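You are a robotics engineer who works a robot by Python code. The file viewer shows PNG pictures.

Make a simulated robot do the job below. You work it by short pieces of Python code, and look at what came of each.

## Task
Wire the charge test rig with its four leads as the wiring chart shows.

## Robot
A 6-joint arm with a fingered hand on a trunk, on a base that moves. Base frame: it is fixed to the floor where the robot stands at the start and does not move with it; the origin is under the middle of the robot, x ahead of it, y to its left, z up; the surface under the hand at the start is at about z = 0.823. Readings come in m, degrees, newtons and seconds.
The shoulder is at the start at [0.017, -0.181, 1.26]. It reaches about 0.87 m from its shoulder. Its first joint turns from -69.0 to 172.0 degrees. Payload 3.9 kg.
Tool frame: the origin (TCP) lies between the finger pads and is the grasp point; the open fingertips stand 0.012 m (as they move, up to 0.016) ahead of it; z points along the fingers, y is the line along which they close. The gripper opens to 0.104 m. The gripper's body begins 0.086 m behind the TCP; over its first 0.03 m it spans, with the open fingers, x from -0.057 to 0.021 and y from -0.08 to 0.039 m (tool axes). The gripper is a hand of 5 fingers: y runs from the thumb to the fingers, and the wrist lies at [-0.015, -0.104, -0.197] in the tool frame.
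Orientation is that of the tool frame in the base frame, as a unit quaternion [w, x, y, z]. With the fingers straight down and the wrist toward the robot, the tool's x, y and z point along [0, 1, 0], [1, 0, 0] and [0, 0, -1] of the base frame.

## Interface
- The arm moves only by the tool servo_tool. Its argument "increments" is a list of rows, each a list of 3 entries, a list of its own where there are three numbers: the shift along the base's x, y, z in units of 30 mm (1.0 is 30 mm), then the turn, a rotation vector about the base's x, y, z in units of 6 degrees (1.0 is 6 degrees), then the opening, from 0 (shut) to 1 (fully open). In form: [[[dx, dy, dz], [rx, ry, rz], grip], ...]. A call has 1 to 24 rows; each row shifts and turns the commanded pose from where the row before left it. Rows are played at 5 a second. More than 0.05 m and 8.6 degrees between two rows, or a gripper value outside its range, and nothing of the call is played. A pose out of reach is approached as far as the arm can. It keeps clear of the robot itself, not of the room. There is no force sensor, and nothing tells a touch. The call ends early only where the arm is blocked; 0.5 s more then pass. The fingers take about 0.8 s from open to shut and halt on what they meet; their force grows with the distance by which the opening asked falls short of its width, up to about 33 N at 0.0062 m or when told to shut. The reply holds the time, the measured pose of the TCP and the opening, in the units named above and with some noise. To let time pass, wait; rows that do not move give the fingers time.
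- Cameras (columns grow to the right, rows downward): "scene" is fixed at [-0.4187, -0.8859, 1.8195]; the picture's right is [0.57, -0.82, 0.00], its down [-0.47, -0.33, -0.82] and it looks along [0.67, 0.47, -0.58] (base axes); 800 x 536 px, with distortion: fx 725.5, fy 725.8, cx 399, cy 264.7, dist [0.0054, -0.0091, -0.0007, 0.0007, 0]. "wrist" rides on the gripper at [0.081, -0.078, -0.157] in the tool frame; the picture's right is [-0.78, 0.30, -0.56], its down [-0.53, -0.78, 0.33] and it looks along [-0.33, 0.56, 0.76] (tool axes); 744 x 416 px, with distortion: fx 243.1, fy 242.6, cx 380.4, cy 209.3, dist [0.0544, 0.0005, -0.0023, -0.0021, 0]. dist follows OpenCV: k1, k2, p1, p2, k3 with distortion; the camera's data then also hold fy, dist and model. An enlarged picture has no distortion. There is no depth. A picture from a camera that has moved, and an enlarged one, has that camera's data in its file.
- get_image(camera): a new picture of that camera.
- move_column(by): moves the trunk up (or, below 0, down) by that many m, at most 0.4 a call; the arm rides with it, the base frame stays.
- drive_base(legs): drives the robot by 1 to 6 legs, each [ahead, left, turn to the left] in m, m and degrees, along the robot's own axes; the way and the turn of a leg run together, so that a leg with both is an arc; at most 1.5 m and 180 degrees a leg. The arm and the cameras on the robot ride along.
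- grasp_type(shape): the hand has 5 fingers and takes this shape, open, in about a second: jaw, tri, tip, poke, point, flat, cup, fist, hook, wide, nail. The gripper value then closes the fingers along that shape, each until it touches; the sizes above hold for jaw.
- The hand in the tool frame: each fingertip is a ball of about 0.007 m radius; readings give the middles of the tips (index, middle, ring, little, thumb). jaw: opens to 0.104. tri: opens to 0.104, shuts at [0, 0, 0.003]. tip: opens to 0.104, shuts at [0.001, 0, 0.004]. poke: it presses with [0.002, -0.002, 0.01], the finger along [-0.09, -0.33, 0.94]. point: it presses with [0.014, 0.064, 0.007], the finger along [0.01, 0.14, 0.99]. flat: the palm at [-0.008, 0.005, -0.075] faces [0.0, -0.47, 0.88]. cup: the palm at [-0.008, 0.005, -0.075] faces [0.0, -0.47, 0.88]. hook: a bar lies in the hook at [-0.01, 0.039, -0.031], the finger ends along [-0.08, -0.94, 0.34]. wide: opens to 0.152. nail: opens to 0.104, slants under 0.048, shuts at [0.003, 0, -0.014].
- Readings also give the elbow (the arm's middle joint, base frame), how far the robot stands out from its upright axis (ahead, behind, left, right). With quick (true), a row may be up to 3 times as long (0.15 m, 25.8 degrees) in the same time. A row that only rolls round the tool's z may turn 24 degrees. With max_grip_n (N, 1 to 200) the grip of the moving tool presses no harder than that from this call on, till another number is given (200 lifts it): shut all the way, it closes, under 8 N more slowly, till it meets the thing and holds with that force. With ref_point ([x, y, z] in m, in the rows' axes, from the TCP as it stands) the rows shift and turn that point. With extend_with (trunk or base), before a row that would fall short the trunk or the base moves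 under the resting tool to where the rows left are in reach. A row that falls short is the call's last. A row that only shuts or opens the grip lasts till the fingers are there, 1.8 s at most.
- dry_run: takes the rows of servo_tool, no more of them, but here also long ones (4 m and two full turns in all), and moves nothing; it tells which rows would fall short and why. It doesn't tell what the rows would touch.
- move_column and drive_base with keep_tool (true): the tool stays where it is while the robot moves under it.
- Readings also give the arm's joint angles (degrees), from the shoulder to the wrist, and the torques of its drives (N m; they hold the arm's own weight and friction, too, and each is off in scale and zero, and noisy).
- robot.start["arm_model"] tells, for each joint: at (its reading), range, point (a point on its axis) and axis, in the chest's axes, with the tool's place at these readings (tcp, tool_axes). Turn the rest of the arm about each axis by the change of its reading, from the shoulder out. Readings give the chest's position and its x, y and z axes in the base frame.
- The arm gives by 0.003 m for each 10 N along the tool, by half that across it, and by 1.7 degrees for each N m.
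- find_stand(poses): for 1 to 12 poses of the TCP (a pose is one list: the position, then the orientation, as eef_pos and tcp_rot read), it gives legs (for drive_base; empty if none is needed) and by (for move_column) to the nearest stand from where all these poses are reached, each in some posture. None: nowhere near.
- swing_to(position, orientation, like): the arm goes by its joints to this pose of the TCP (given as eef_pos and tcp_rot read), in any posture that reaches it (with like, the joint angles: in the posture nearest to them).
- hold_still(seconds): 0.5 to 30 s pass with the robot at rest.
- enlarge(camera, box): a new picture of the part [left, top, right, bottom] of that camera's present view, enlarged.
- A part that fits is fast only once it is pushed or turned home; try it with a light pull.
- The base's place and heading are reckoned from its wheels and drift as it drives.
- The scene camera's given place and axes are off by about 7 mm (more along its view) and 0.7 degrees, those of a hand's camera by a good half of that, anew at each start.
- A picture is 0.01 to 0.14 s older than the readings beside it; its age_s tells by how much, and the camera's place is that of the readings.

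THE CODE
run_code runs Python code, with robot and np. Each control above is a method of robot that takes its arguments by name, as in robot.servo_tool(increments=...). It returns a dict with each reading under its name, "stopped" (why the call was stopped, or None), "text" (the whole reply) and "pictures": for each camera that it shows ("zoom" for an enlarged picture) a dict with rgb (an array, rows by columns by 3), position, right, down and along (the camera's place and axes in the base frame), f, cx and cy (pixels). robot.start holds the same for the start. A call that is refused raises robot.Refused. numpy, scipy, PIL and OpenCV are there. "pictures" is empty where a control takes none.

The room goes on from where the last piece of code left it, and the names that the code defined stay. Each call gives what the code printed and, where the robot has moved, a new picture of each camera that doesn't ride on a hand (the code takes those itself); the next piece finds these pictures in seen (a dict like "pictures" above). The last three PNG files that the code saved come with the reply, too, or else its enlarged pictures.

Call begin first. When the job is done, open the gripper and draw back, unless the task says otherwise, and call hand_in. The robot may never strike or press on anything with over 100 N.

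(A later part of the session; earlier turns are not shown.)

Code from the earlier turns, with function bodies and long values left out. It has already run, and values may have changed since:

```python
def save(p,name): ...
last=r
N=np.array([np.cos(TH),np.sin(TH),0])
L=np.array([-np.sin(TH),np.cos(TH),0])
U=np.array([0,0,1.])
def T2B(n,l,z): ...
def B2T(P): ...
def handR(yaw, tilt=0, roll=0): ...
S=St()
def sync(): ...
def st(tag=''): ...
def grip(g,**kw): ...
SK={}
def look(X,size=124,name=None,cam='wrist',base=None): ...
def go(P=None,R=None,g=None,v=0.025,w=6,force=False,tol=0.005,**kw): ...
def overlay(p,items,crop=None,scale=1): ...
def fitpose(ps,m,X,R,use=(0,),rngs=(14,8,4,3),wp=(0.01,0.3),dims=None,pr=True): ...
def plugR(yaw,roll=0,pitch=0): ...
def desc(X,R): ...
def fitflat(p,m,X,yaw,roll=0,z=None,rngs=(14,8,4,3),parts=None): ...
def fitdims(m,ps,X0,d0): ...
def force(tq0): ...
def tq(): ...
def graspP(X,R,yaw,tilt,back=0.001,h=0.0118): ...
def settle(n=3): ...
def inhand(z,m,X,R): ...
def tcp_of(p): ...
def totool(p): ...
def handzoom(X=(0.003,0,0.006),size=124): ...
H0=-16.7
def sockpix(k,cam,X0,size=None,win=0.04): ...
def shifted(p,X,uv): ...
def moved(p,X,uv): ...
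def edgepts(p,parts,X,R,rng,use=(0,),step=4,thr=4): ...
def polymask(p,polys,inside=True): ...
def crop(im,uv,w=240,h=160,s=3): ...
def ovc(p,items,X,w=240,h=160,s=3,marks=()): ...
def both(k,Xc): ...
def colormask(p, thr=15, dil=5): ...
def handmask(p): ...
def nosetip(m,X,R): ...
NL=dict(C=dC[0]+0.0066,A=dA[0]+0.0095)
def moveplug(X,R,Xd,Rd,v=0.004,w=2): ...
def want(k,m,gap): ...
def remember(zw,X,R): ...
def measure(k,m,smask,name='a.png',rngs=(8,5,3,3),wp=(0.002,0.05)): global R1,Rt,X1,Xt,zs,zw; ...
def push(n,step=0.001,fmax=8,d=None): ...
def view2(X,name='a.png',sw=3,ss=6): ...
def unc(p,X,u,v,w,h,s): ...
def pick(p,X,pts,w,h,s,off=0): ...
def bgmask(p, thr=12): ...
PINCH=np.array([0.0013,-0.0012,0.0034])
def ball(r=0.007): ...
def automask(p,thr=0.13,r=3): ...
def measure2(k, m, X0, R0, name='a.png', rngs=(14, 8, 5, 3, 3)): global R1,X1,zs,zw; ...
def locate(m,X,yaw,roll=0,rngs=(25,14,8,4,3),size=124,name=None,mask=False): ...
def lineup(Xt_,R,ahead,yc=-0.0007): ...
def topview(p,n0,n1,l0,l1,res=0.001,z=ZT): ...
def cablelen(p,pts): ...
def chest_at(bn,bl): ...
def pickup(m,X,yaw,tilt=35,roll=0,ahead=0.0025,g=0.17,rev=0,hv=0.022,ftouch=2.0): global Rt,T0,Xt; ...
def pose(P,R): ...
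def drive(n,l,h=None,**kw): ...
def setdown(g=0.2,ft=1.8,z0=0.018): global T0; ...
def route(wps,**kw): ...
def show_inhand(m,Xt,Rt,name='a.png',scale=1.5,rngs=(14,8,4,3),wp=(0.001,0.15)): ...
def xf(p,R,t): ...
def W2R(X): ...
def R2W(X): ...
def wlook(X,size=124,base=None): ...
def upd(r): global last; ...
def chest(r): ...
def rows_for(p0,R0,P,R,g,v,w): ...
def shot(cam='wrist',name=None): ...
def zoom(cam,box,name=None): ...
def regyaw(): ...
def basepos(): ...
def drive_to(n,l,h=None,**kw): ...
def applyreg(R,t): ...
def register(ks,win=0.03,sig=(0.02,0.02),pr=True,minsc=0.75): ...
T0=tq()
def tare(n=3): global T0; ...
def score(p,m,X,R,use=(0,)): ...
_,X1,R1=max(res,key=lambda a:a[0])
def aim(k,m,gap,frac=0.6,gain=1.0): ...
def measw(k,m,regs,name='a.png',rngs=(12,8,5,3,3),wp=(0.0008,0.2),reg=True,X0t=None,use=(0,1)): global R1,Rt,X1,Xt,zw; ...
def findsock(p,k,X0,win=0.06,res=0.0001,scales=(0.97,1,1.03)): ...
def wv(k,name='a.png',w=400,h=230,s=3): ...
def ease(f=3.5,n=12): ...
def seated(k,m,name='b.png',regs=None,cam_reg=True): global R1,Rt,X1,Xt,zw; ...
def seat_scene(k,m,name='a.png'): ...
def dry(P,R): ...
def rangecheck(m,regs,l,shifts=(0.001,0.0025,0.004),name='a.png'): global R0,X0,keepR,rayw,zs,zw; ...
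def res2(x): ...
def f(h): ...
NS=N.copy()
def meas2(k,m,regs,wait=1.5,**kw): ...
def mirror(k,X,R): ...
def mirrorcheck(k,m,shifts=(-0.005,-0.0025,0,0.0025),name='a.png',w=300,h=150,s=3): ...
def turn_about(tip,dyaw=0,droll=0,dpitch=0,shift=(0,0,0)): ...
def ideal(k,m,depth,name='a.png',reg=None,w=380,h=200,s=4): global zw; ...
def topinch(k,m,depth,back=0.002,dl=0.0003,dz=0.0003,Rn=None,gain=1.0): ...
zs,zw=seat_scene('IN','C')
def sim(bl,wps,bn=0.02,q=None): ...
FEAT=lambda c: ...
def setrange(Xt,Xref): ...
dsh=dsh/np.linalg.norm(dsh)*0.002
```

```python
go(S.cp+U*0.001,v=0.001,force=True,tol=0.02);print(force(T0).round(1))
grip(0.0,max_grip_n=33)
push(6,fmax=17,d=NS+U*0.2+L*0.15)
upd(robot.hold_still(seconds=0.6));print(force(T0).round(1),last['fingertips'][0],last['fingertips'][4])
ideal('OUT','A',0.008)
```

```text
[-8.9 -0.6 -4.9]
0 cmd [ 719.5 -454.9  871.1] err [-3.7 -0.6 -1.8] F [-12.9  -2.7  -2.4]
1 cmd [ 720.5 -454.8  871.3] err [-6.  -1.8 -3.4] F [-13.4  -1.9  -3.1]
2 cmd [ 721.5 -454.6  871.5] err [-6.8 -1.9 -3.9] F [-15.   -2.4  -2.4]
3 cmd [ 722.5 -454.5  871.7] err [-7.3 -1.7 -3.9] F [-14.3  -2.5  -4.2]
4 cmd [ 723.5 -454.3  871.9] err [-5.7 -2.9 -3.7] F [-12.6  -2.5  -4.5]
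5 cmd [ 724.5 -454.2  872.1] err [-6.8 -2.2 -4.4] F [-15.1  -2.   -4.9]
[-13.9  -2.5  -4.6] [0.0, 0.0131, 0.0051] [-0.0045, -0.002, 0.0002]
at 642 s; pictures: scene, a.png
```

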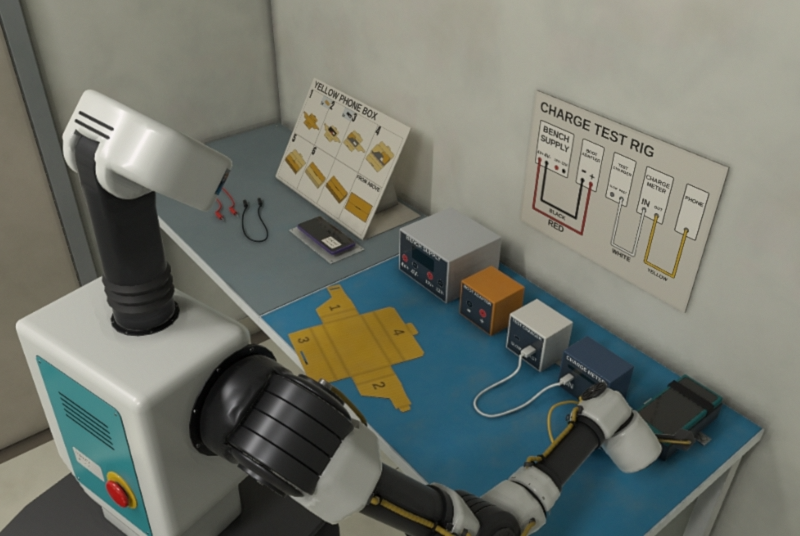

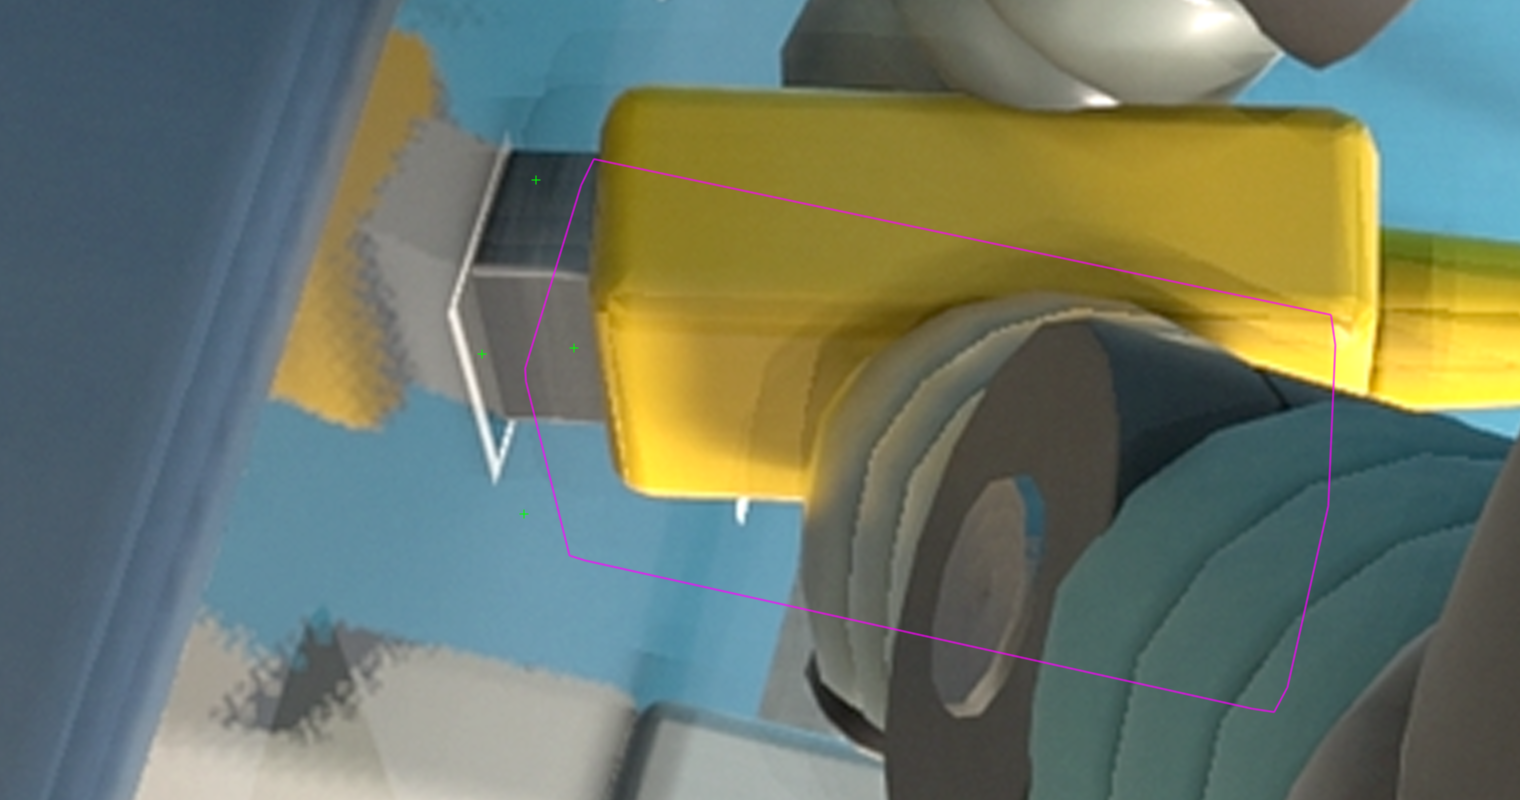

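```python
for i in range(4):
    go(S.cp+U*0.0012-NS*0.0004,force=True,tol=0.02);print(force(T0).round(1))
upd(robot.hold_still(seconds=0.6));print(force(T0).round(1),last['fingertips'][0],last['fingertips'][4])
ideal('OUT','A',0.008)
```

```text
[-10.3  -1.9  -6.2]
[-14.2  -3.2  -4.9]
[-9.6 -1.3 -7.4]
[-9.8 -2.9 -6.8]
[-11.   -3.   -6.5] [-0.0003, 0.0137, 0.0054] [-0.003, -0.0016, -0.0009]
at 644 s; pictures: scene, a.png
```

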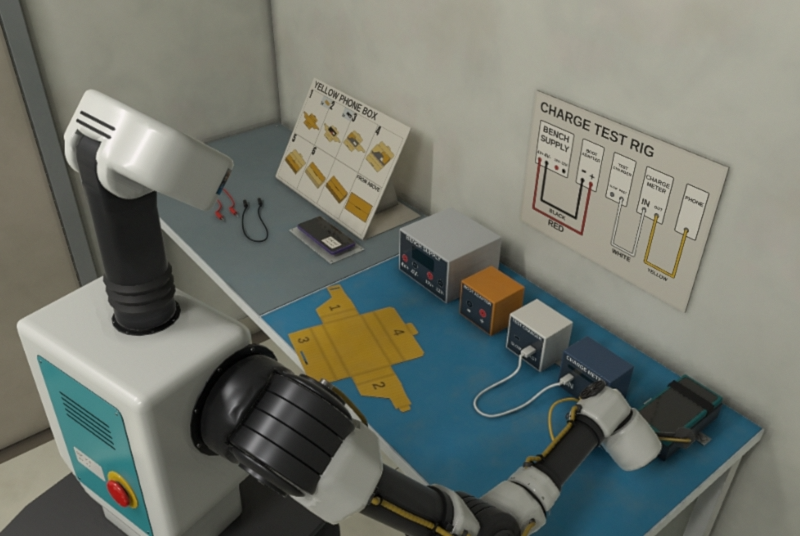

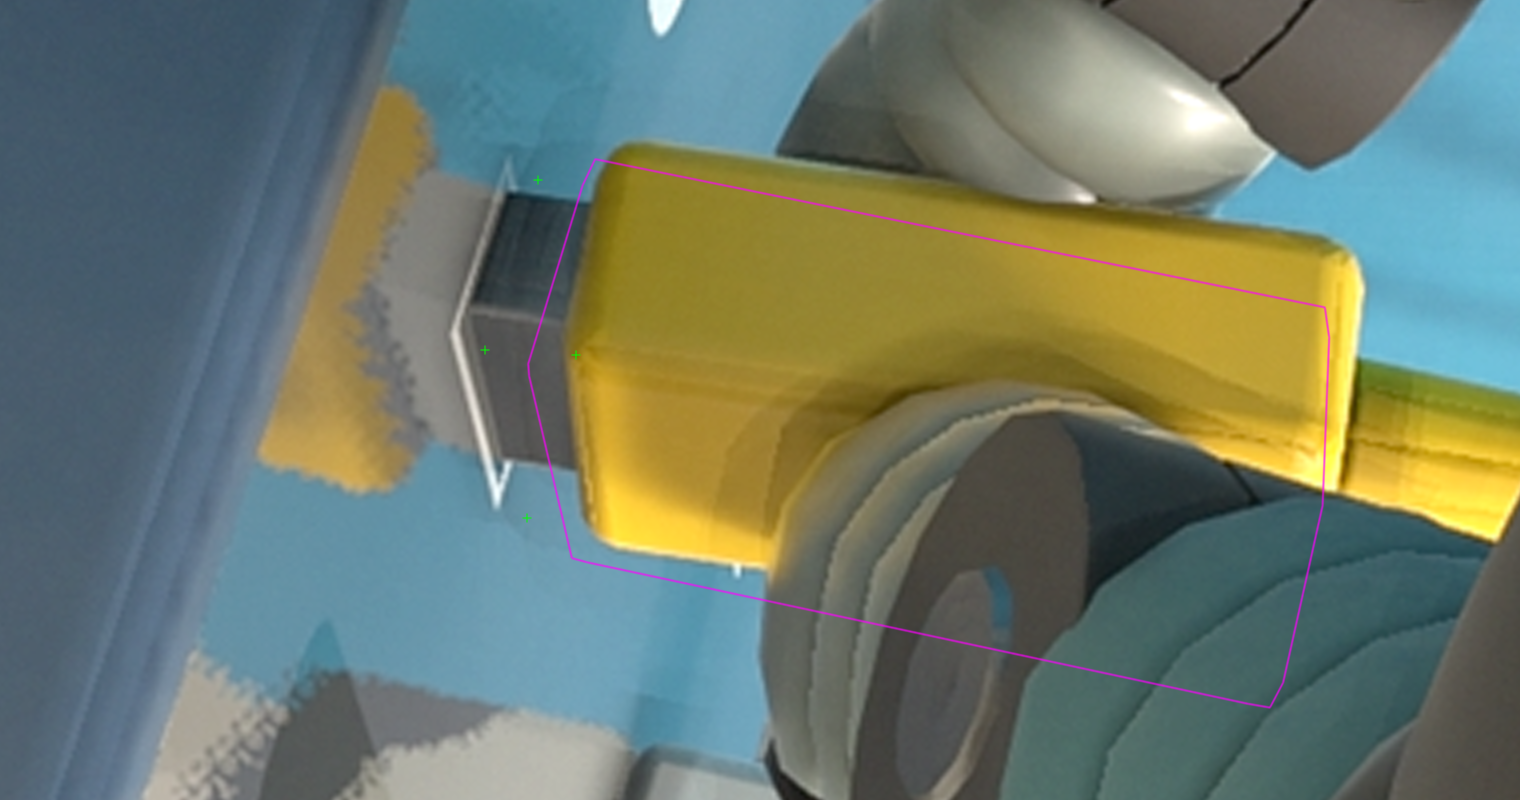

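```python
go(S.cp-NS*0.0035-U*0.002-L*0.001,v=0.001,force=True,tol=0.02);print(force(T0).round(1))
grip(0.0,max_grip_n=14)
go(S.cp-NS*0.002-U*0.003,v=0.001,force=True,tol=0.02);print(force(T0).round(1))
grip(0.19);upd(robot.hold_still(seconds=0.6));print(force(T0).round(1));st()
ideal('OUT','A',0.0057)
```

```text
[-3.6 -1.1 -6.3]
[-3.7 -0.9 -4.4]
[-0.5  0.  -0.2]
 T [ 0.7184 -0.4567  0.8737] err [ 1.1 -1.6  1.8] rot err [ 0.1 -0.2  0.2] w 0.0205 q [ 27.9  24.1  70.3  64.5 -63.4 128.9] elb [ 0.3  -0.58  1.01] t 648.6
at 649 s; pictures: scene, a.png
```

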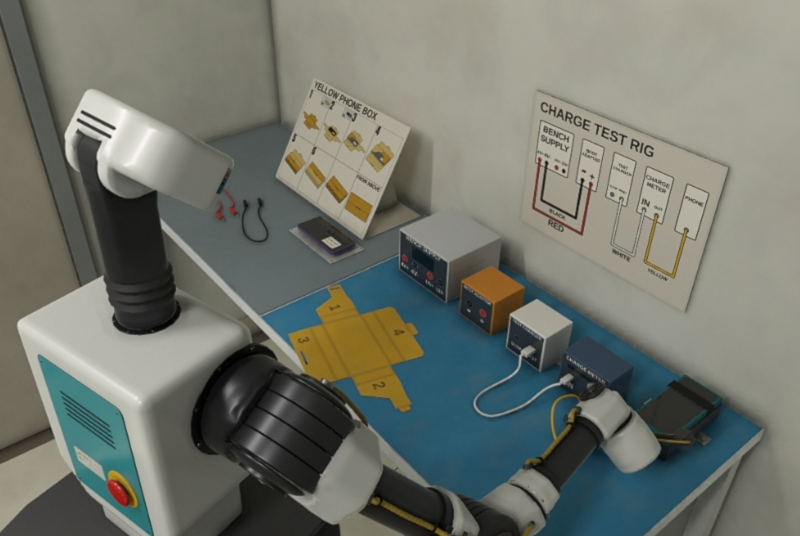

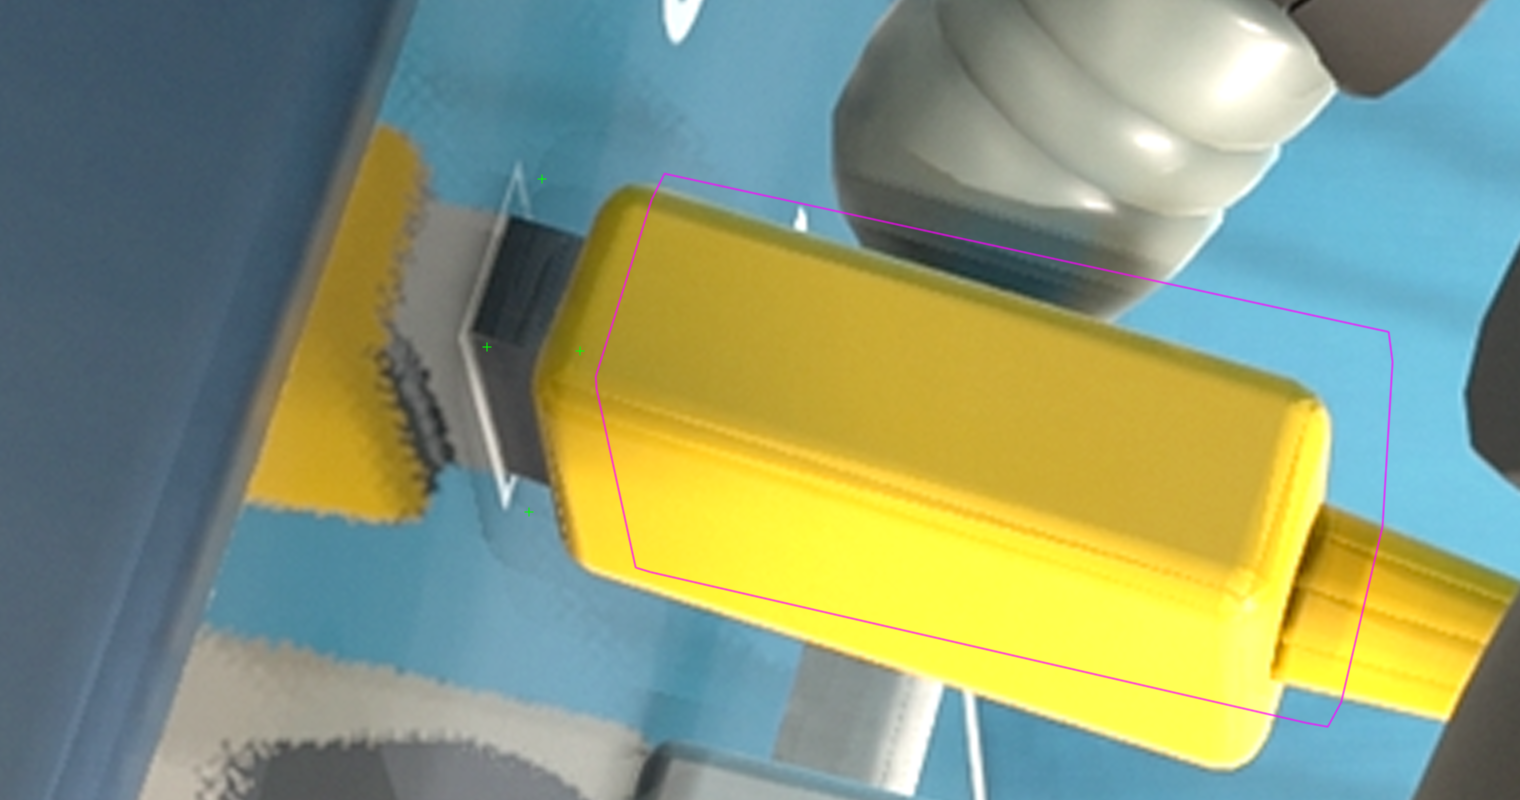

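```python
applyreg(np.eye(3),-NS*0.0008)
topinch('OUT','A',0.0068,back=0.003,dl=0.0005,dz=0.001)
upd(robot.hold_still(seconds=0.6))
Xc=SK['OUT']-NS*(NL['A']-0.0068);print('centre rel pinch',(B2T(Xc-(S.p+S.R@PINCH))*1000).round(1),B2T(S.R[:,1]).round(3))
ideal('OUT','A',0.0068,name='b.png')
tare(2)
grip(0.0,max_grip_n=14);print(force(T0).round(1))
push(3,fmax=6)
grip(0.0,max_grip_n=24);print(force(T0).round(1))
push(6,fmax=13,d=(NS+U*0.3+L*0.15))
upd(robot.hold_still(seconds=0.7));print(force(T0).round(1),last['fingertips'][0],last['fingertips'][4]);st()
ideal('OUT','A',0.0095)
```

```text
move [-6.5  1.7 -5.1]
centre rel pinch [ 4.1 -1.5 -1.2] [-0.046  0.059 -0.997]
[ 4.8 -0.7 -1.6]
0 cmd [ 711.  -453.4  866.8] err [ 0.8 -2.2  2.7] F [ 3.5 -2.  -0.6]
1 cmd [ 712.  -453.4  866.8] err [ 1.7 -0.9  1.3] F [ 0.3 -3.2  0.7]
2 cmd [ 713.  -453.4  866.8] err [ 0.7 -0.7  0.8] F [-3.  -3.1  1.6]
[-1.5 -3.3  0.5]
0 cmd [ 714.  -453.3  867.1] err [-0.  -0.2  0.7] F [-3.7 -2.4 -0.2]
1 cmd [ 715.  -453.1  867.4] err [-1.3 -0.3  0.4] F [-4.3 -2.9 -1.4]
2 cmd [ 716.  -453.   867.7] err [-1.9 -0.5 -0.2] F [-7.1 -2.8 -0.6]
3 cmd [ 717.  -452.8  868. ] err [-2.1 -1.2 -1.3] F [-6.7 -3.1 -1.1]
4 cmd [ 718.  -452.7  868.3] err [-3.1 -1.3 -1.5] F [-5.9 -2.9 -2.8]
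5 cmd [ 719.  -452.5  868.6] err [-3.6 -1.6 -1.9] F [-10.2  -3.5  -1. ]
[-9.8 -3.3 -1.5] [0.0005, 0.009, 0.0036] [-0.005, -0.0065, 0.0021]
 T [ 0.7154 -0.454   0.8668] err [-3.7 -1.5 -1.8] rot err [0.  0.2 0.3] w 0.0024 q [ 28.1  23.6  69.3  64.1 -63.4 128.6] elb [ 0.3  -0.58  1.  ] t 658.1
at 658 s; pictures: scene, b.png, a.png
```

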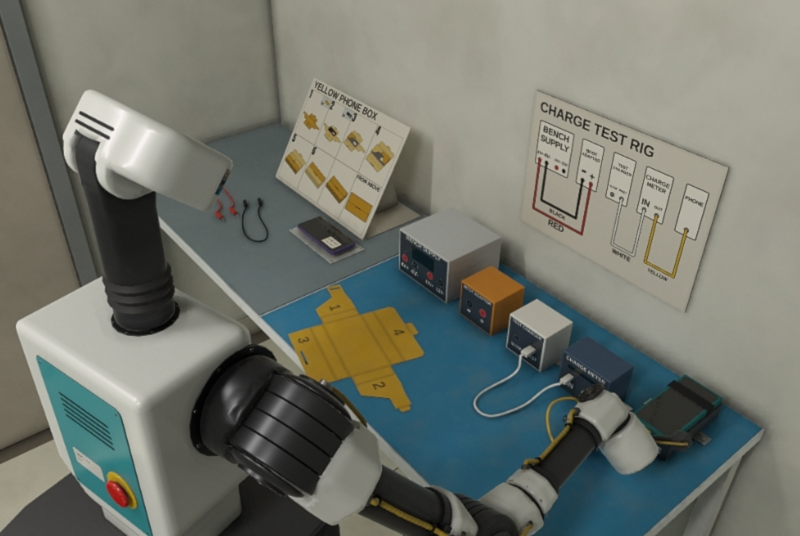

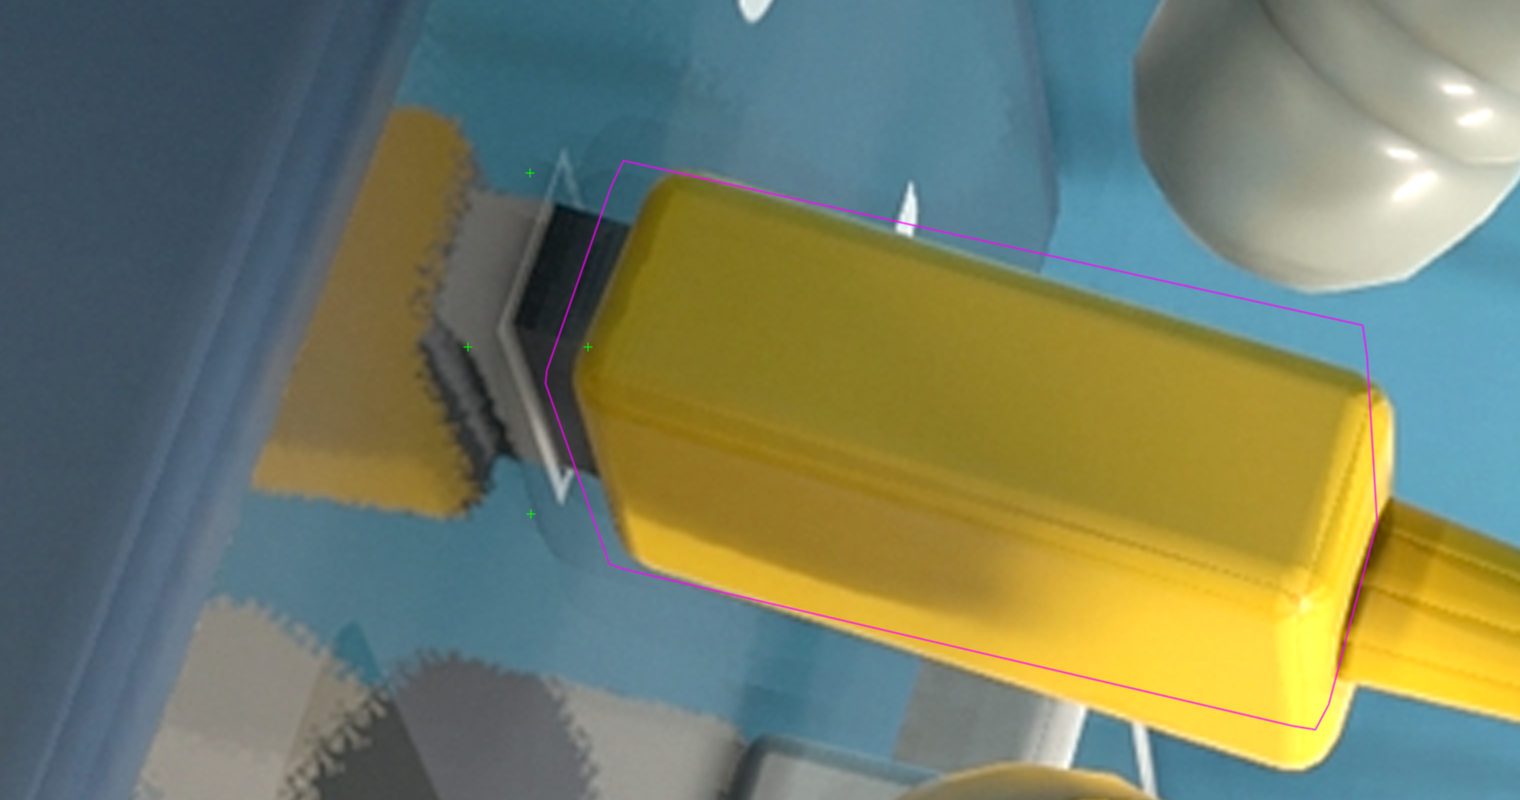

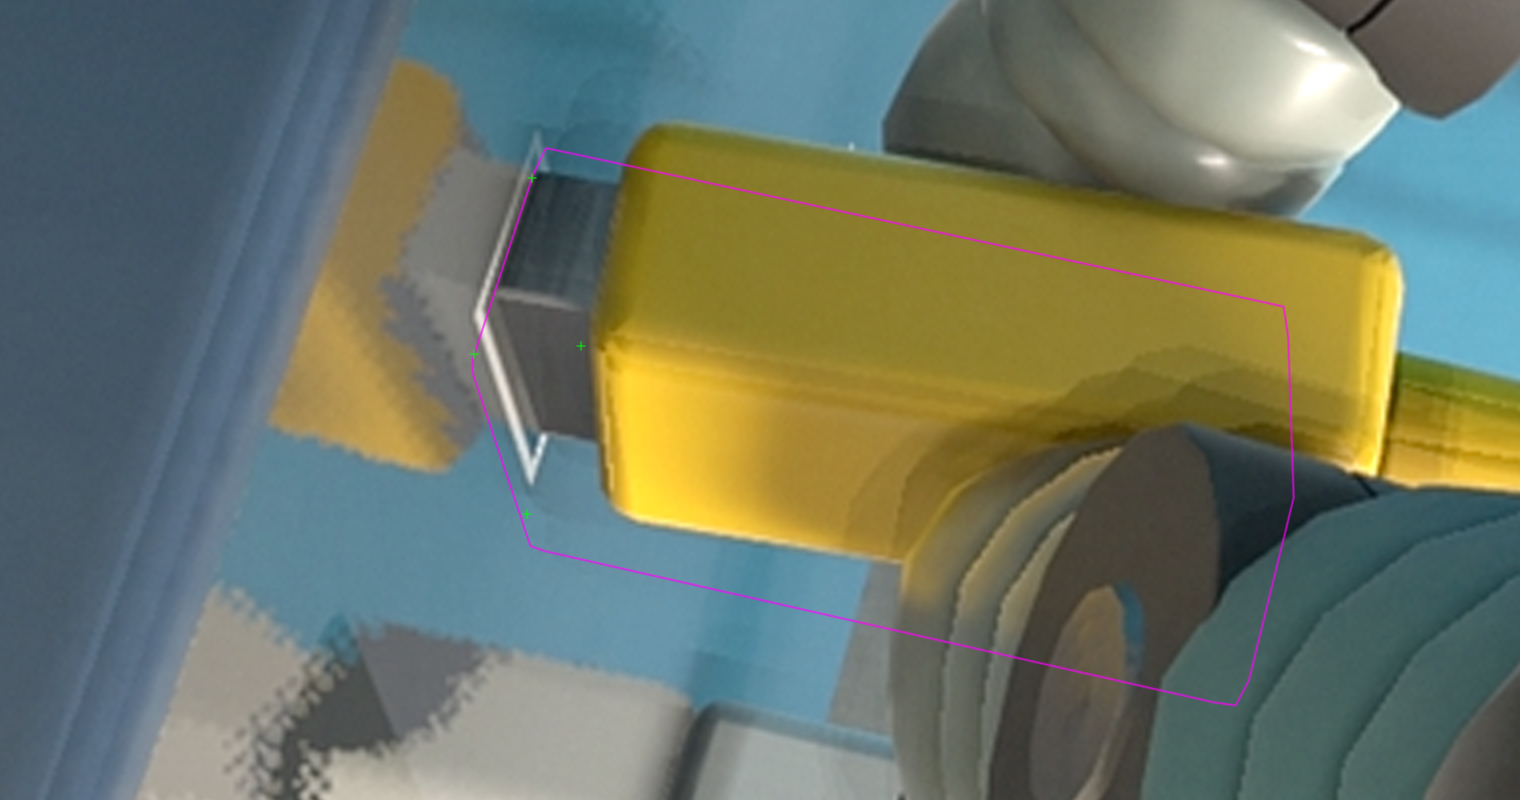

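```python
go(S.cp-L*0.002+U*0.0018,v=0.001,force=True,tol=0.02);print(force(T0).round(1))
push(4,fmax=16,d=(NS+U*0.25))
upd(robot.hold_still(seconds=0.7));print(force(T0).round(1),last['fingertips'][0],last['fingertips'][4]);st()
ideal('OUT','A',0.0095)
```

```text
[-7.  -1.  -5.9]
0 cmd [ 720.  -454.5  870.7] err [-5.9 -0.8 -1.9] F [-8.  -0.1 -6.1]
1 cmd [ 721.  -454.5  870.9] err [-5.1 -0.3 -3.8] F [-12.7  -2.2  -4. ]
2 cmd [ 722.  -454.5  871.2] err [-4.1 -1.1 -3. ] F [-13.4  -2.6  -4.3]
3 cmd [ 723.  -454.5  871.4] err [-4.8 -1.  -3.3] F [-13.3  -2.7  -3.6]
[-12.7  -2.3  -4.2] [0.0007, 0.0106, 0.0041] [-0.0064, -0.0061, 0.0018]
 T [ 0.7184 -0.4555  0.8682] err [-4.7 -1.  -3.2] rot err [0.  0.6 0.4] w 0.0024 q [ 28.9  23.7  68.3  64.2 -63.8 128.4] elb [ 0.31 -0.58  1.01] t 661.7
at 662 s; pictures: scene, a.png
```

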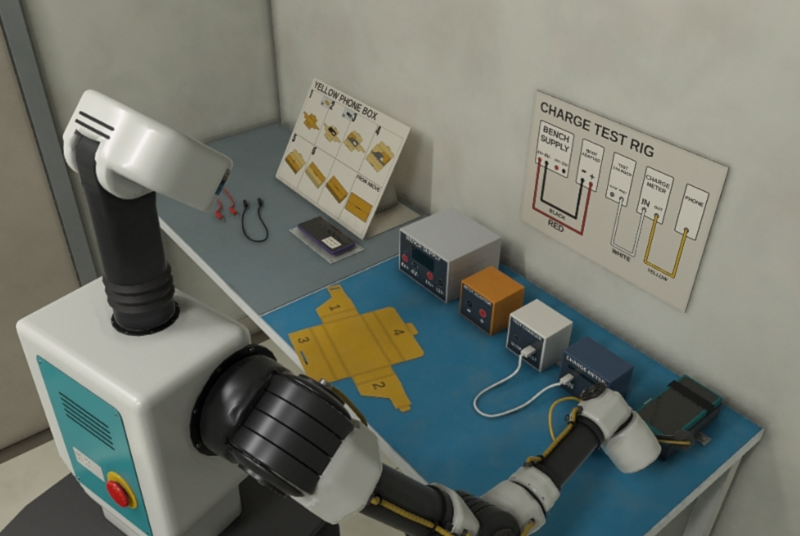

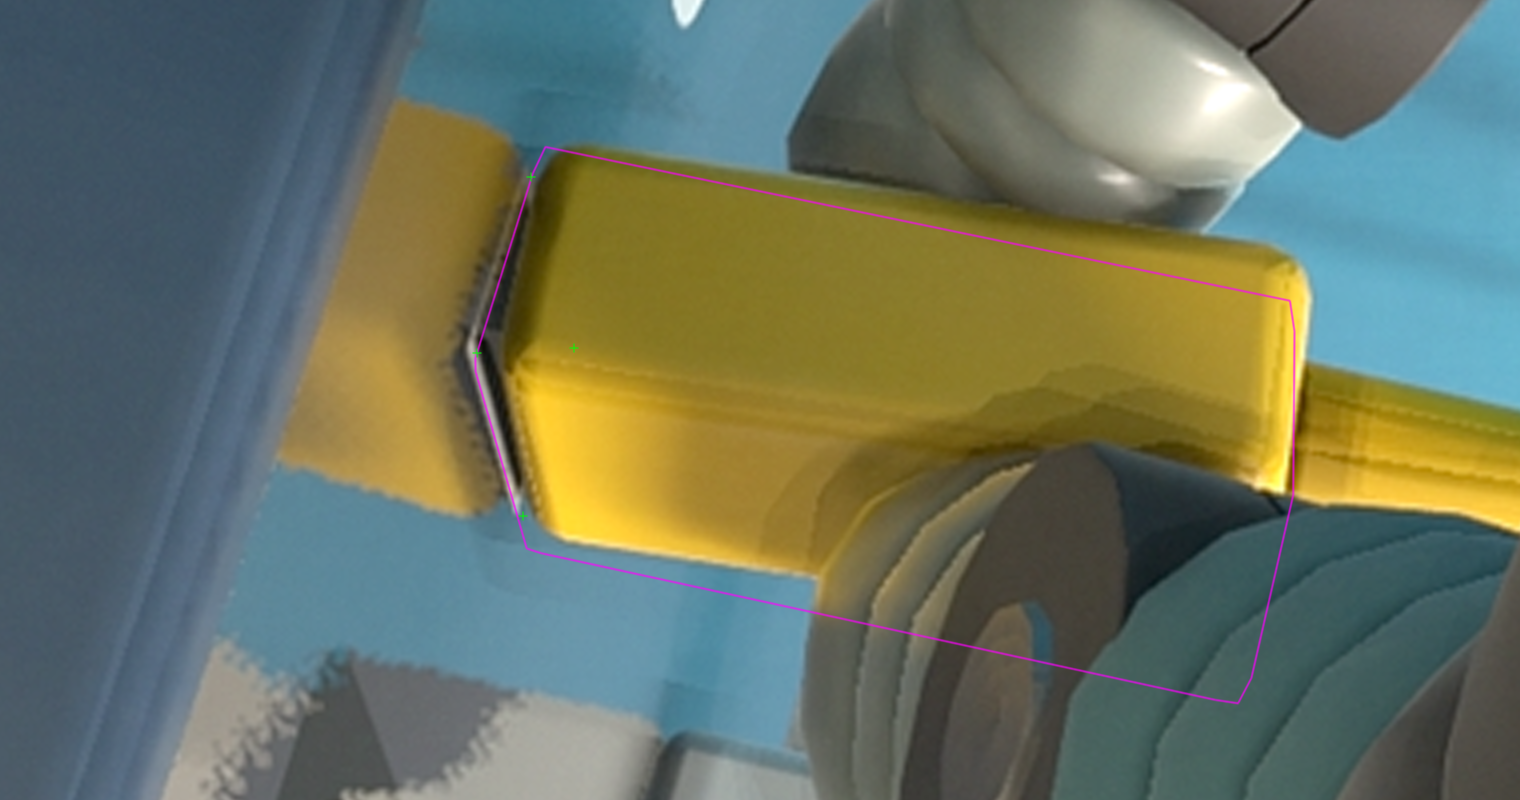

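```python
go(S.cp+U*0.0015+NS*0.0005,v=0.001,force=True,tol=0.02);print(force(T0).round(1))
push(3,fmax=17,d=(NS+U*0.25))
upd(robot.hold_still(seconds=0.7));print(force(T0).round(1),last['fingertips'][0],last['fingertips'][4]);st()
ideal('OUT','A',0.0095)
```

```text
[-9.9 -1.1 -7.3]
0 cmd [ 724.5 -454.5  873.2] err [-7.3 -1.9 -4.8] F [-15.1  -3.6  -5.4]
1 cmd [ 725.5 -454.5  873.4] err [-7.9 -2.2 -4.9] F [-17.1  -4.   -5.2]
[-14.7  -2.9  -6.3] [0.0007, 0.0106, 0.0041] [-0.0064, -0.0061, 0.0018]
 T [ 0.7177 -0.4568  0.8685] err [-7.9 -2.3 -4.9] rot err [-0.   0.8  0.4] w 0.0024 q [ 29.3  23.6  67.9  64.1 -64.1 128.3] elb [ 0.31 -0.58  1.  ] t 663.7
at 664 s; pictures: scene, a.png
```

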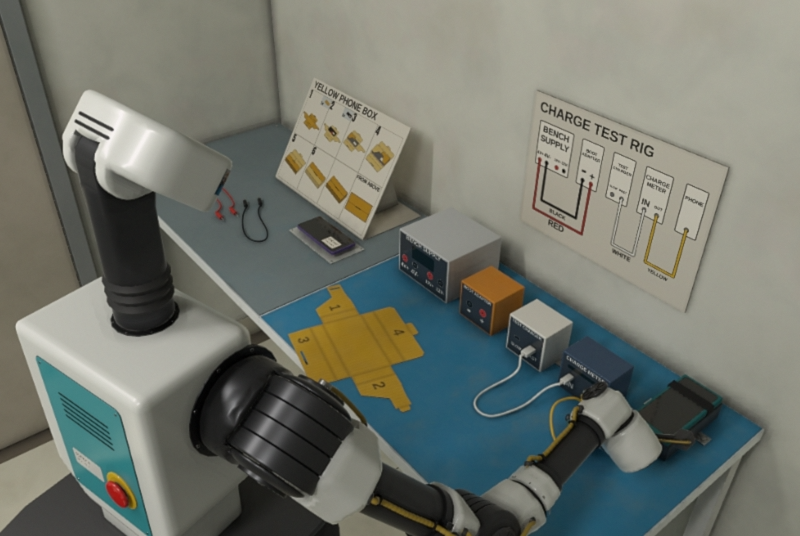

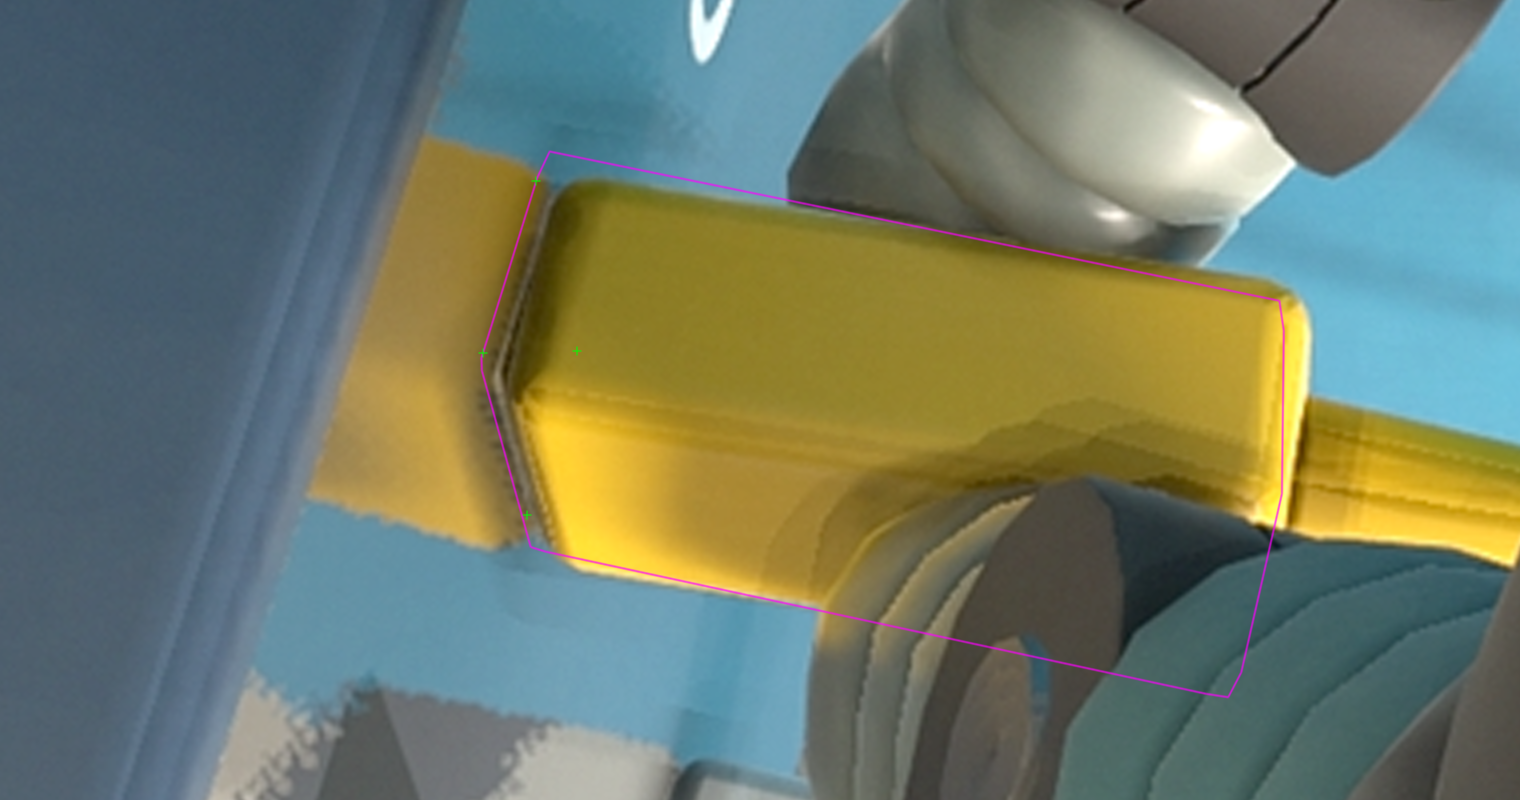

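```python
go(S.cp-NS*0.002-U*0.0008-L*0.0005,v=0.001,force=True,tol=0.02);print(force(T0).round(1))
grip(0.0,max_grip_n=16);print(force(T0).round(1))
ideal('OUT','A',0.0095,name='b.png')
go(S.cp-NS*0.0015-U*0.002,v=0.001,force=True,tol=0.02);print(force(T0).round(1))
grip(0.19);upd(robot.hold_still(seconds=0.6));print(force(T0).round(1));st()
ideal('OUT','A',0.0095)
```

```text
[-9.5 -1.2 -6.6]
[-10.4  -1.3  -5.8]
[-8.9 -1.8 -2.3]
[-0.5  0.1 -0.3]
 T [ 0.7218 -0.4565  0.8699] err [-0.2 -1.5 -0.7] rot err [ 0.1 -0.1  0.2] w 0.0197 q [ 29.2  23.7  68.1  64.3 -63.3 128. ] elb [ 0.31 -0.58  1.  ] t 667.7
at 668 s; pictures: scene, b.png, a.png
```

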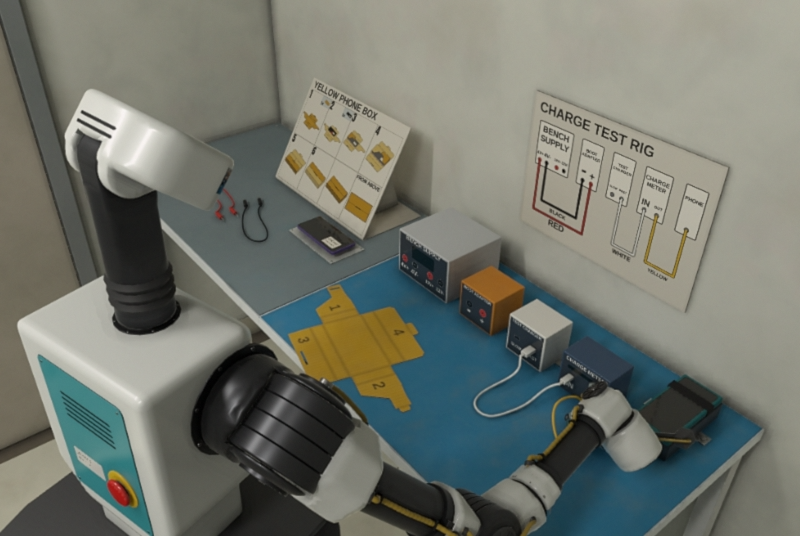

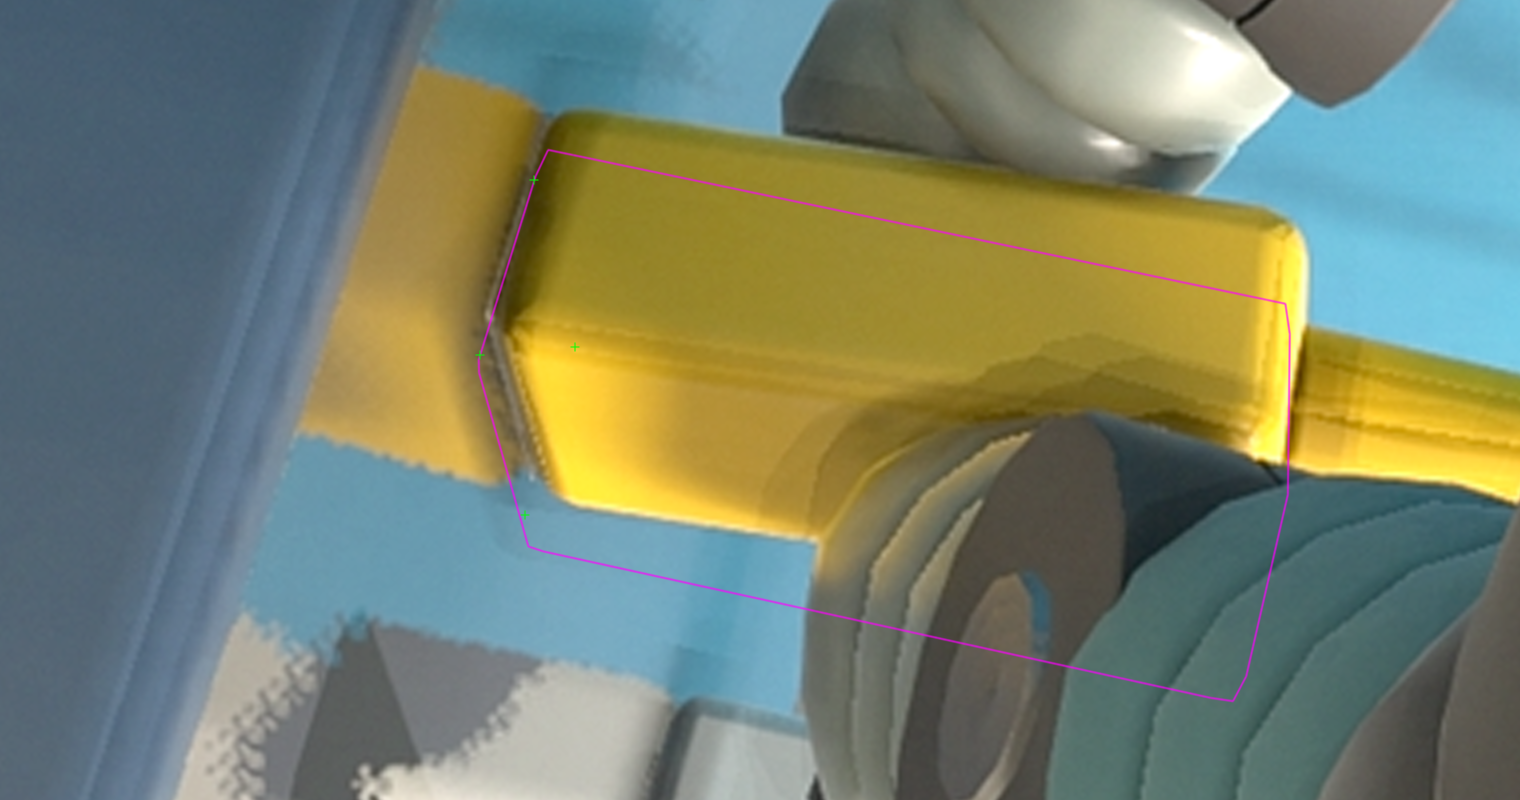

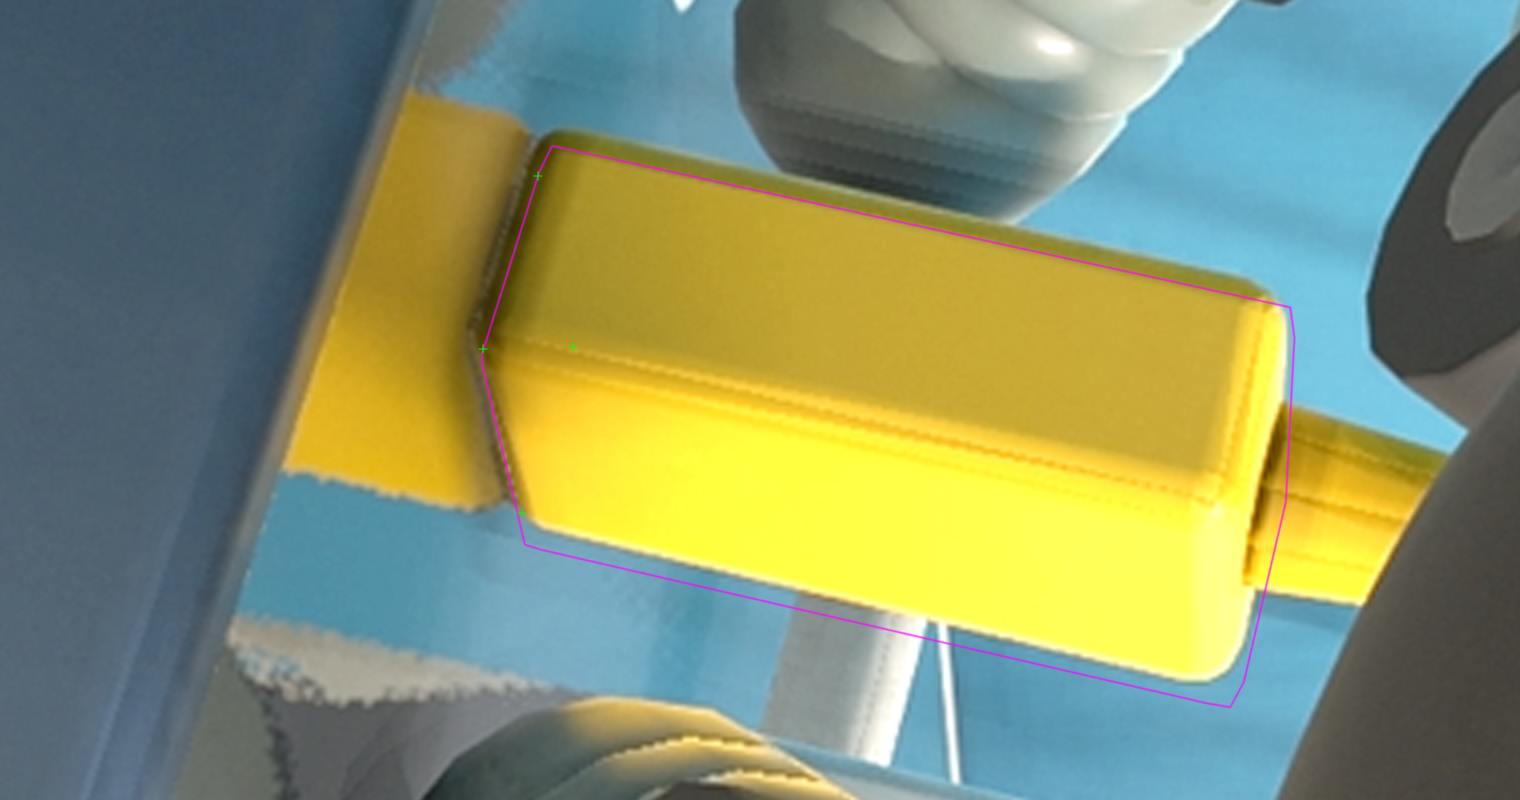

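```python
shot('wrist','b.png')
go(S.cp-S.cR[:,2]*0.012-L*0.004+U*0.0005,v=0.003)
print(force(T0).round(1))
go(S.cp-S.cR[:,2]*0.01-L*0.005+U*0.003,v=0.003)
print(force(T0).round(1))
shot('wrist','a.png');pass
```

```text
[ 2.4  2.1 -1.4]
[ 2.9  3.  -1.4]
at 671 s; pictures: scene, b.png, a.png
```

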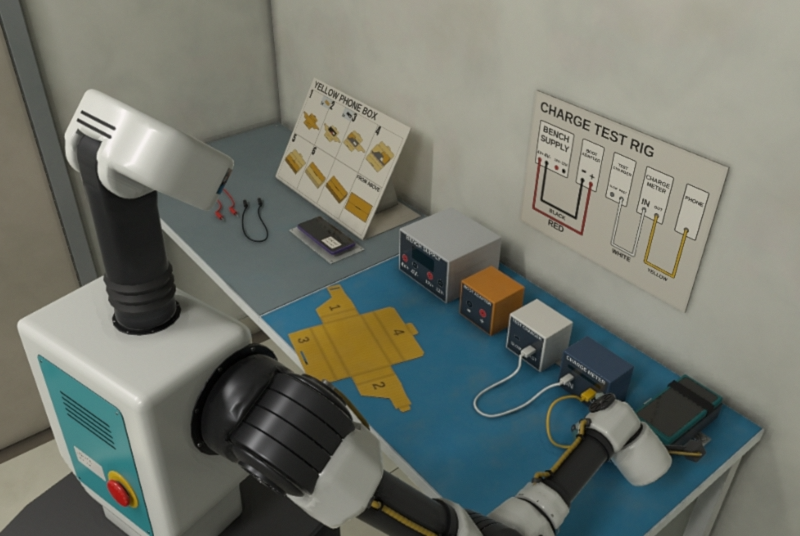

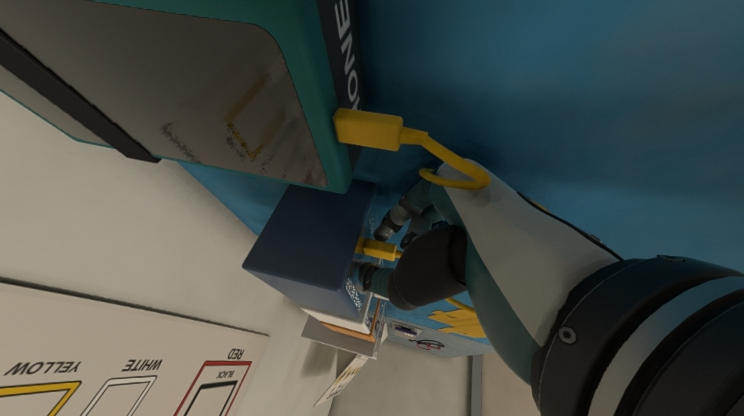

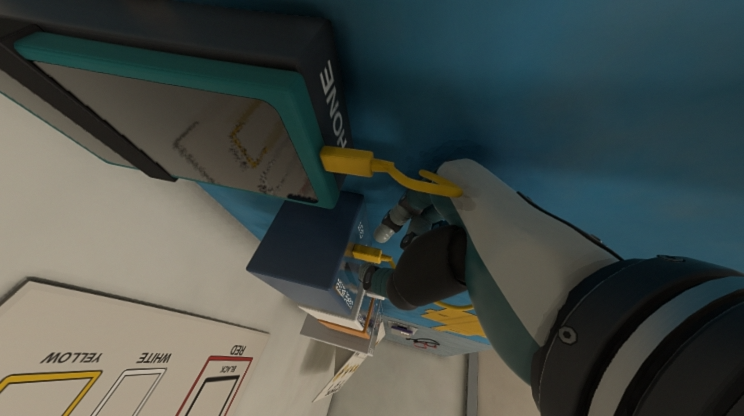

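```python
go(S.cp-N*0.02+U*0.012,v=0.004);shot('wrist','b.png')
go(S.cp-N*0.015+U*0.02,v=0.005);shot('wrist','a.png');pass
```

```text
at 674 s; pictures: scene, b.png, a.png
```

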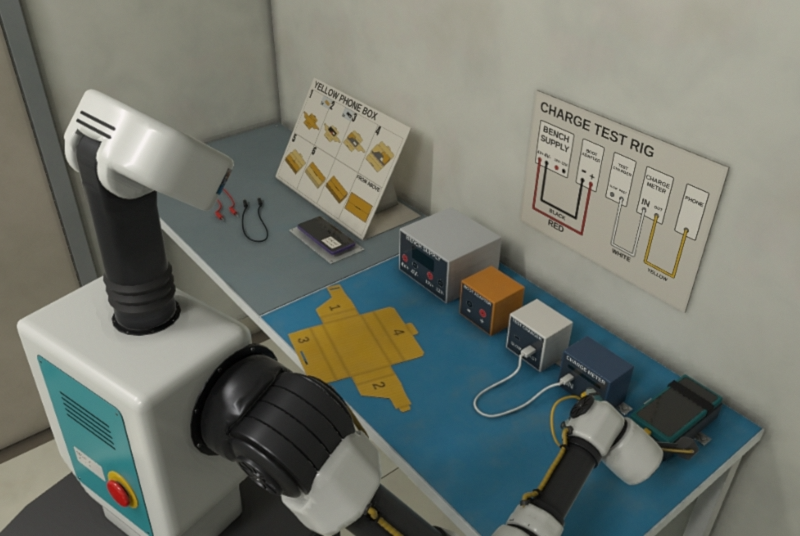

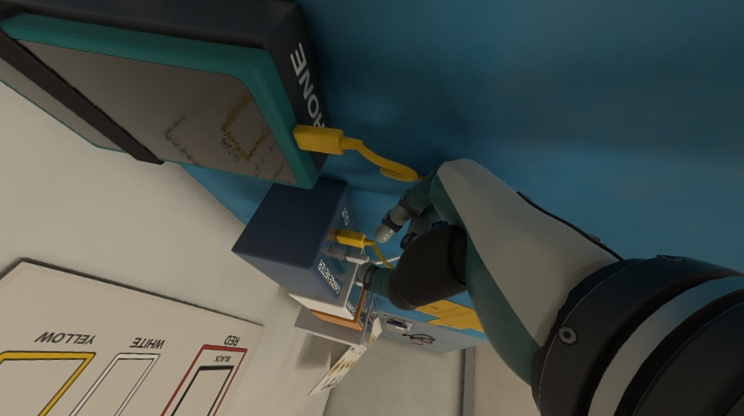

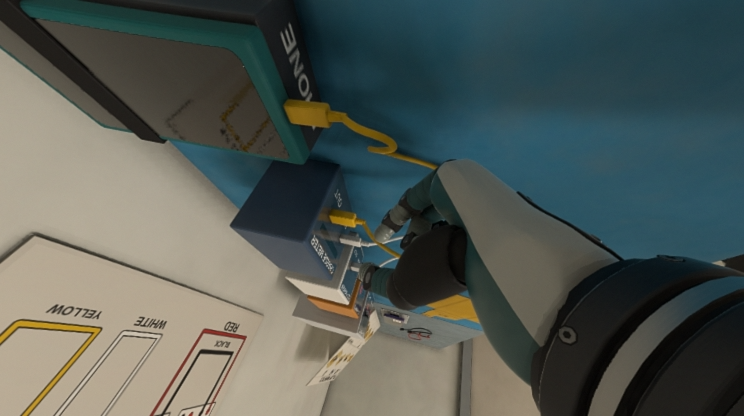

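```python
go(S.cp-N*0.02+U*0.03,v=0.008);sync()
zz=[look(SK[k]-NS*0.012,124) for k in('OUT','phone')]
save(np.hstack([z_['rgb'] for z_ in zz]),'b.png')
go(T2B(0.58,-0.50,0.98),handR(H0+10,35,70),v=0.02)
z=zoom('scene',[440,310,720,498],'a.png')
```

```text
at 677 s; pictures: scene, b.png, a.png
```

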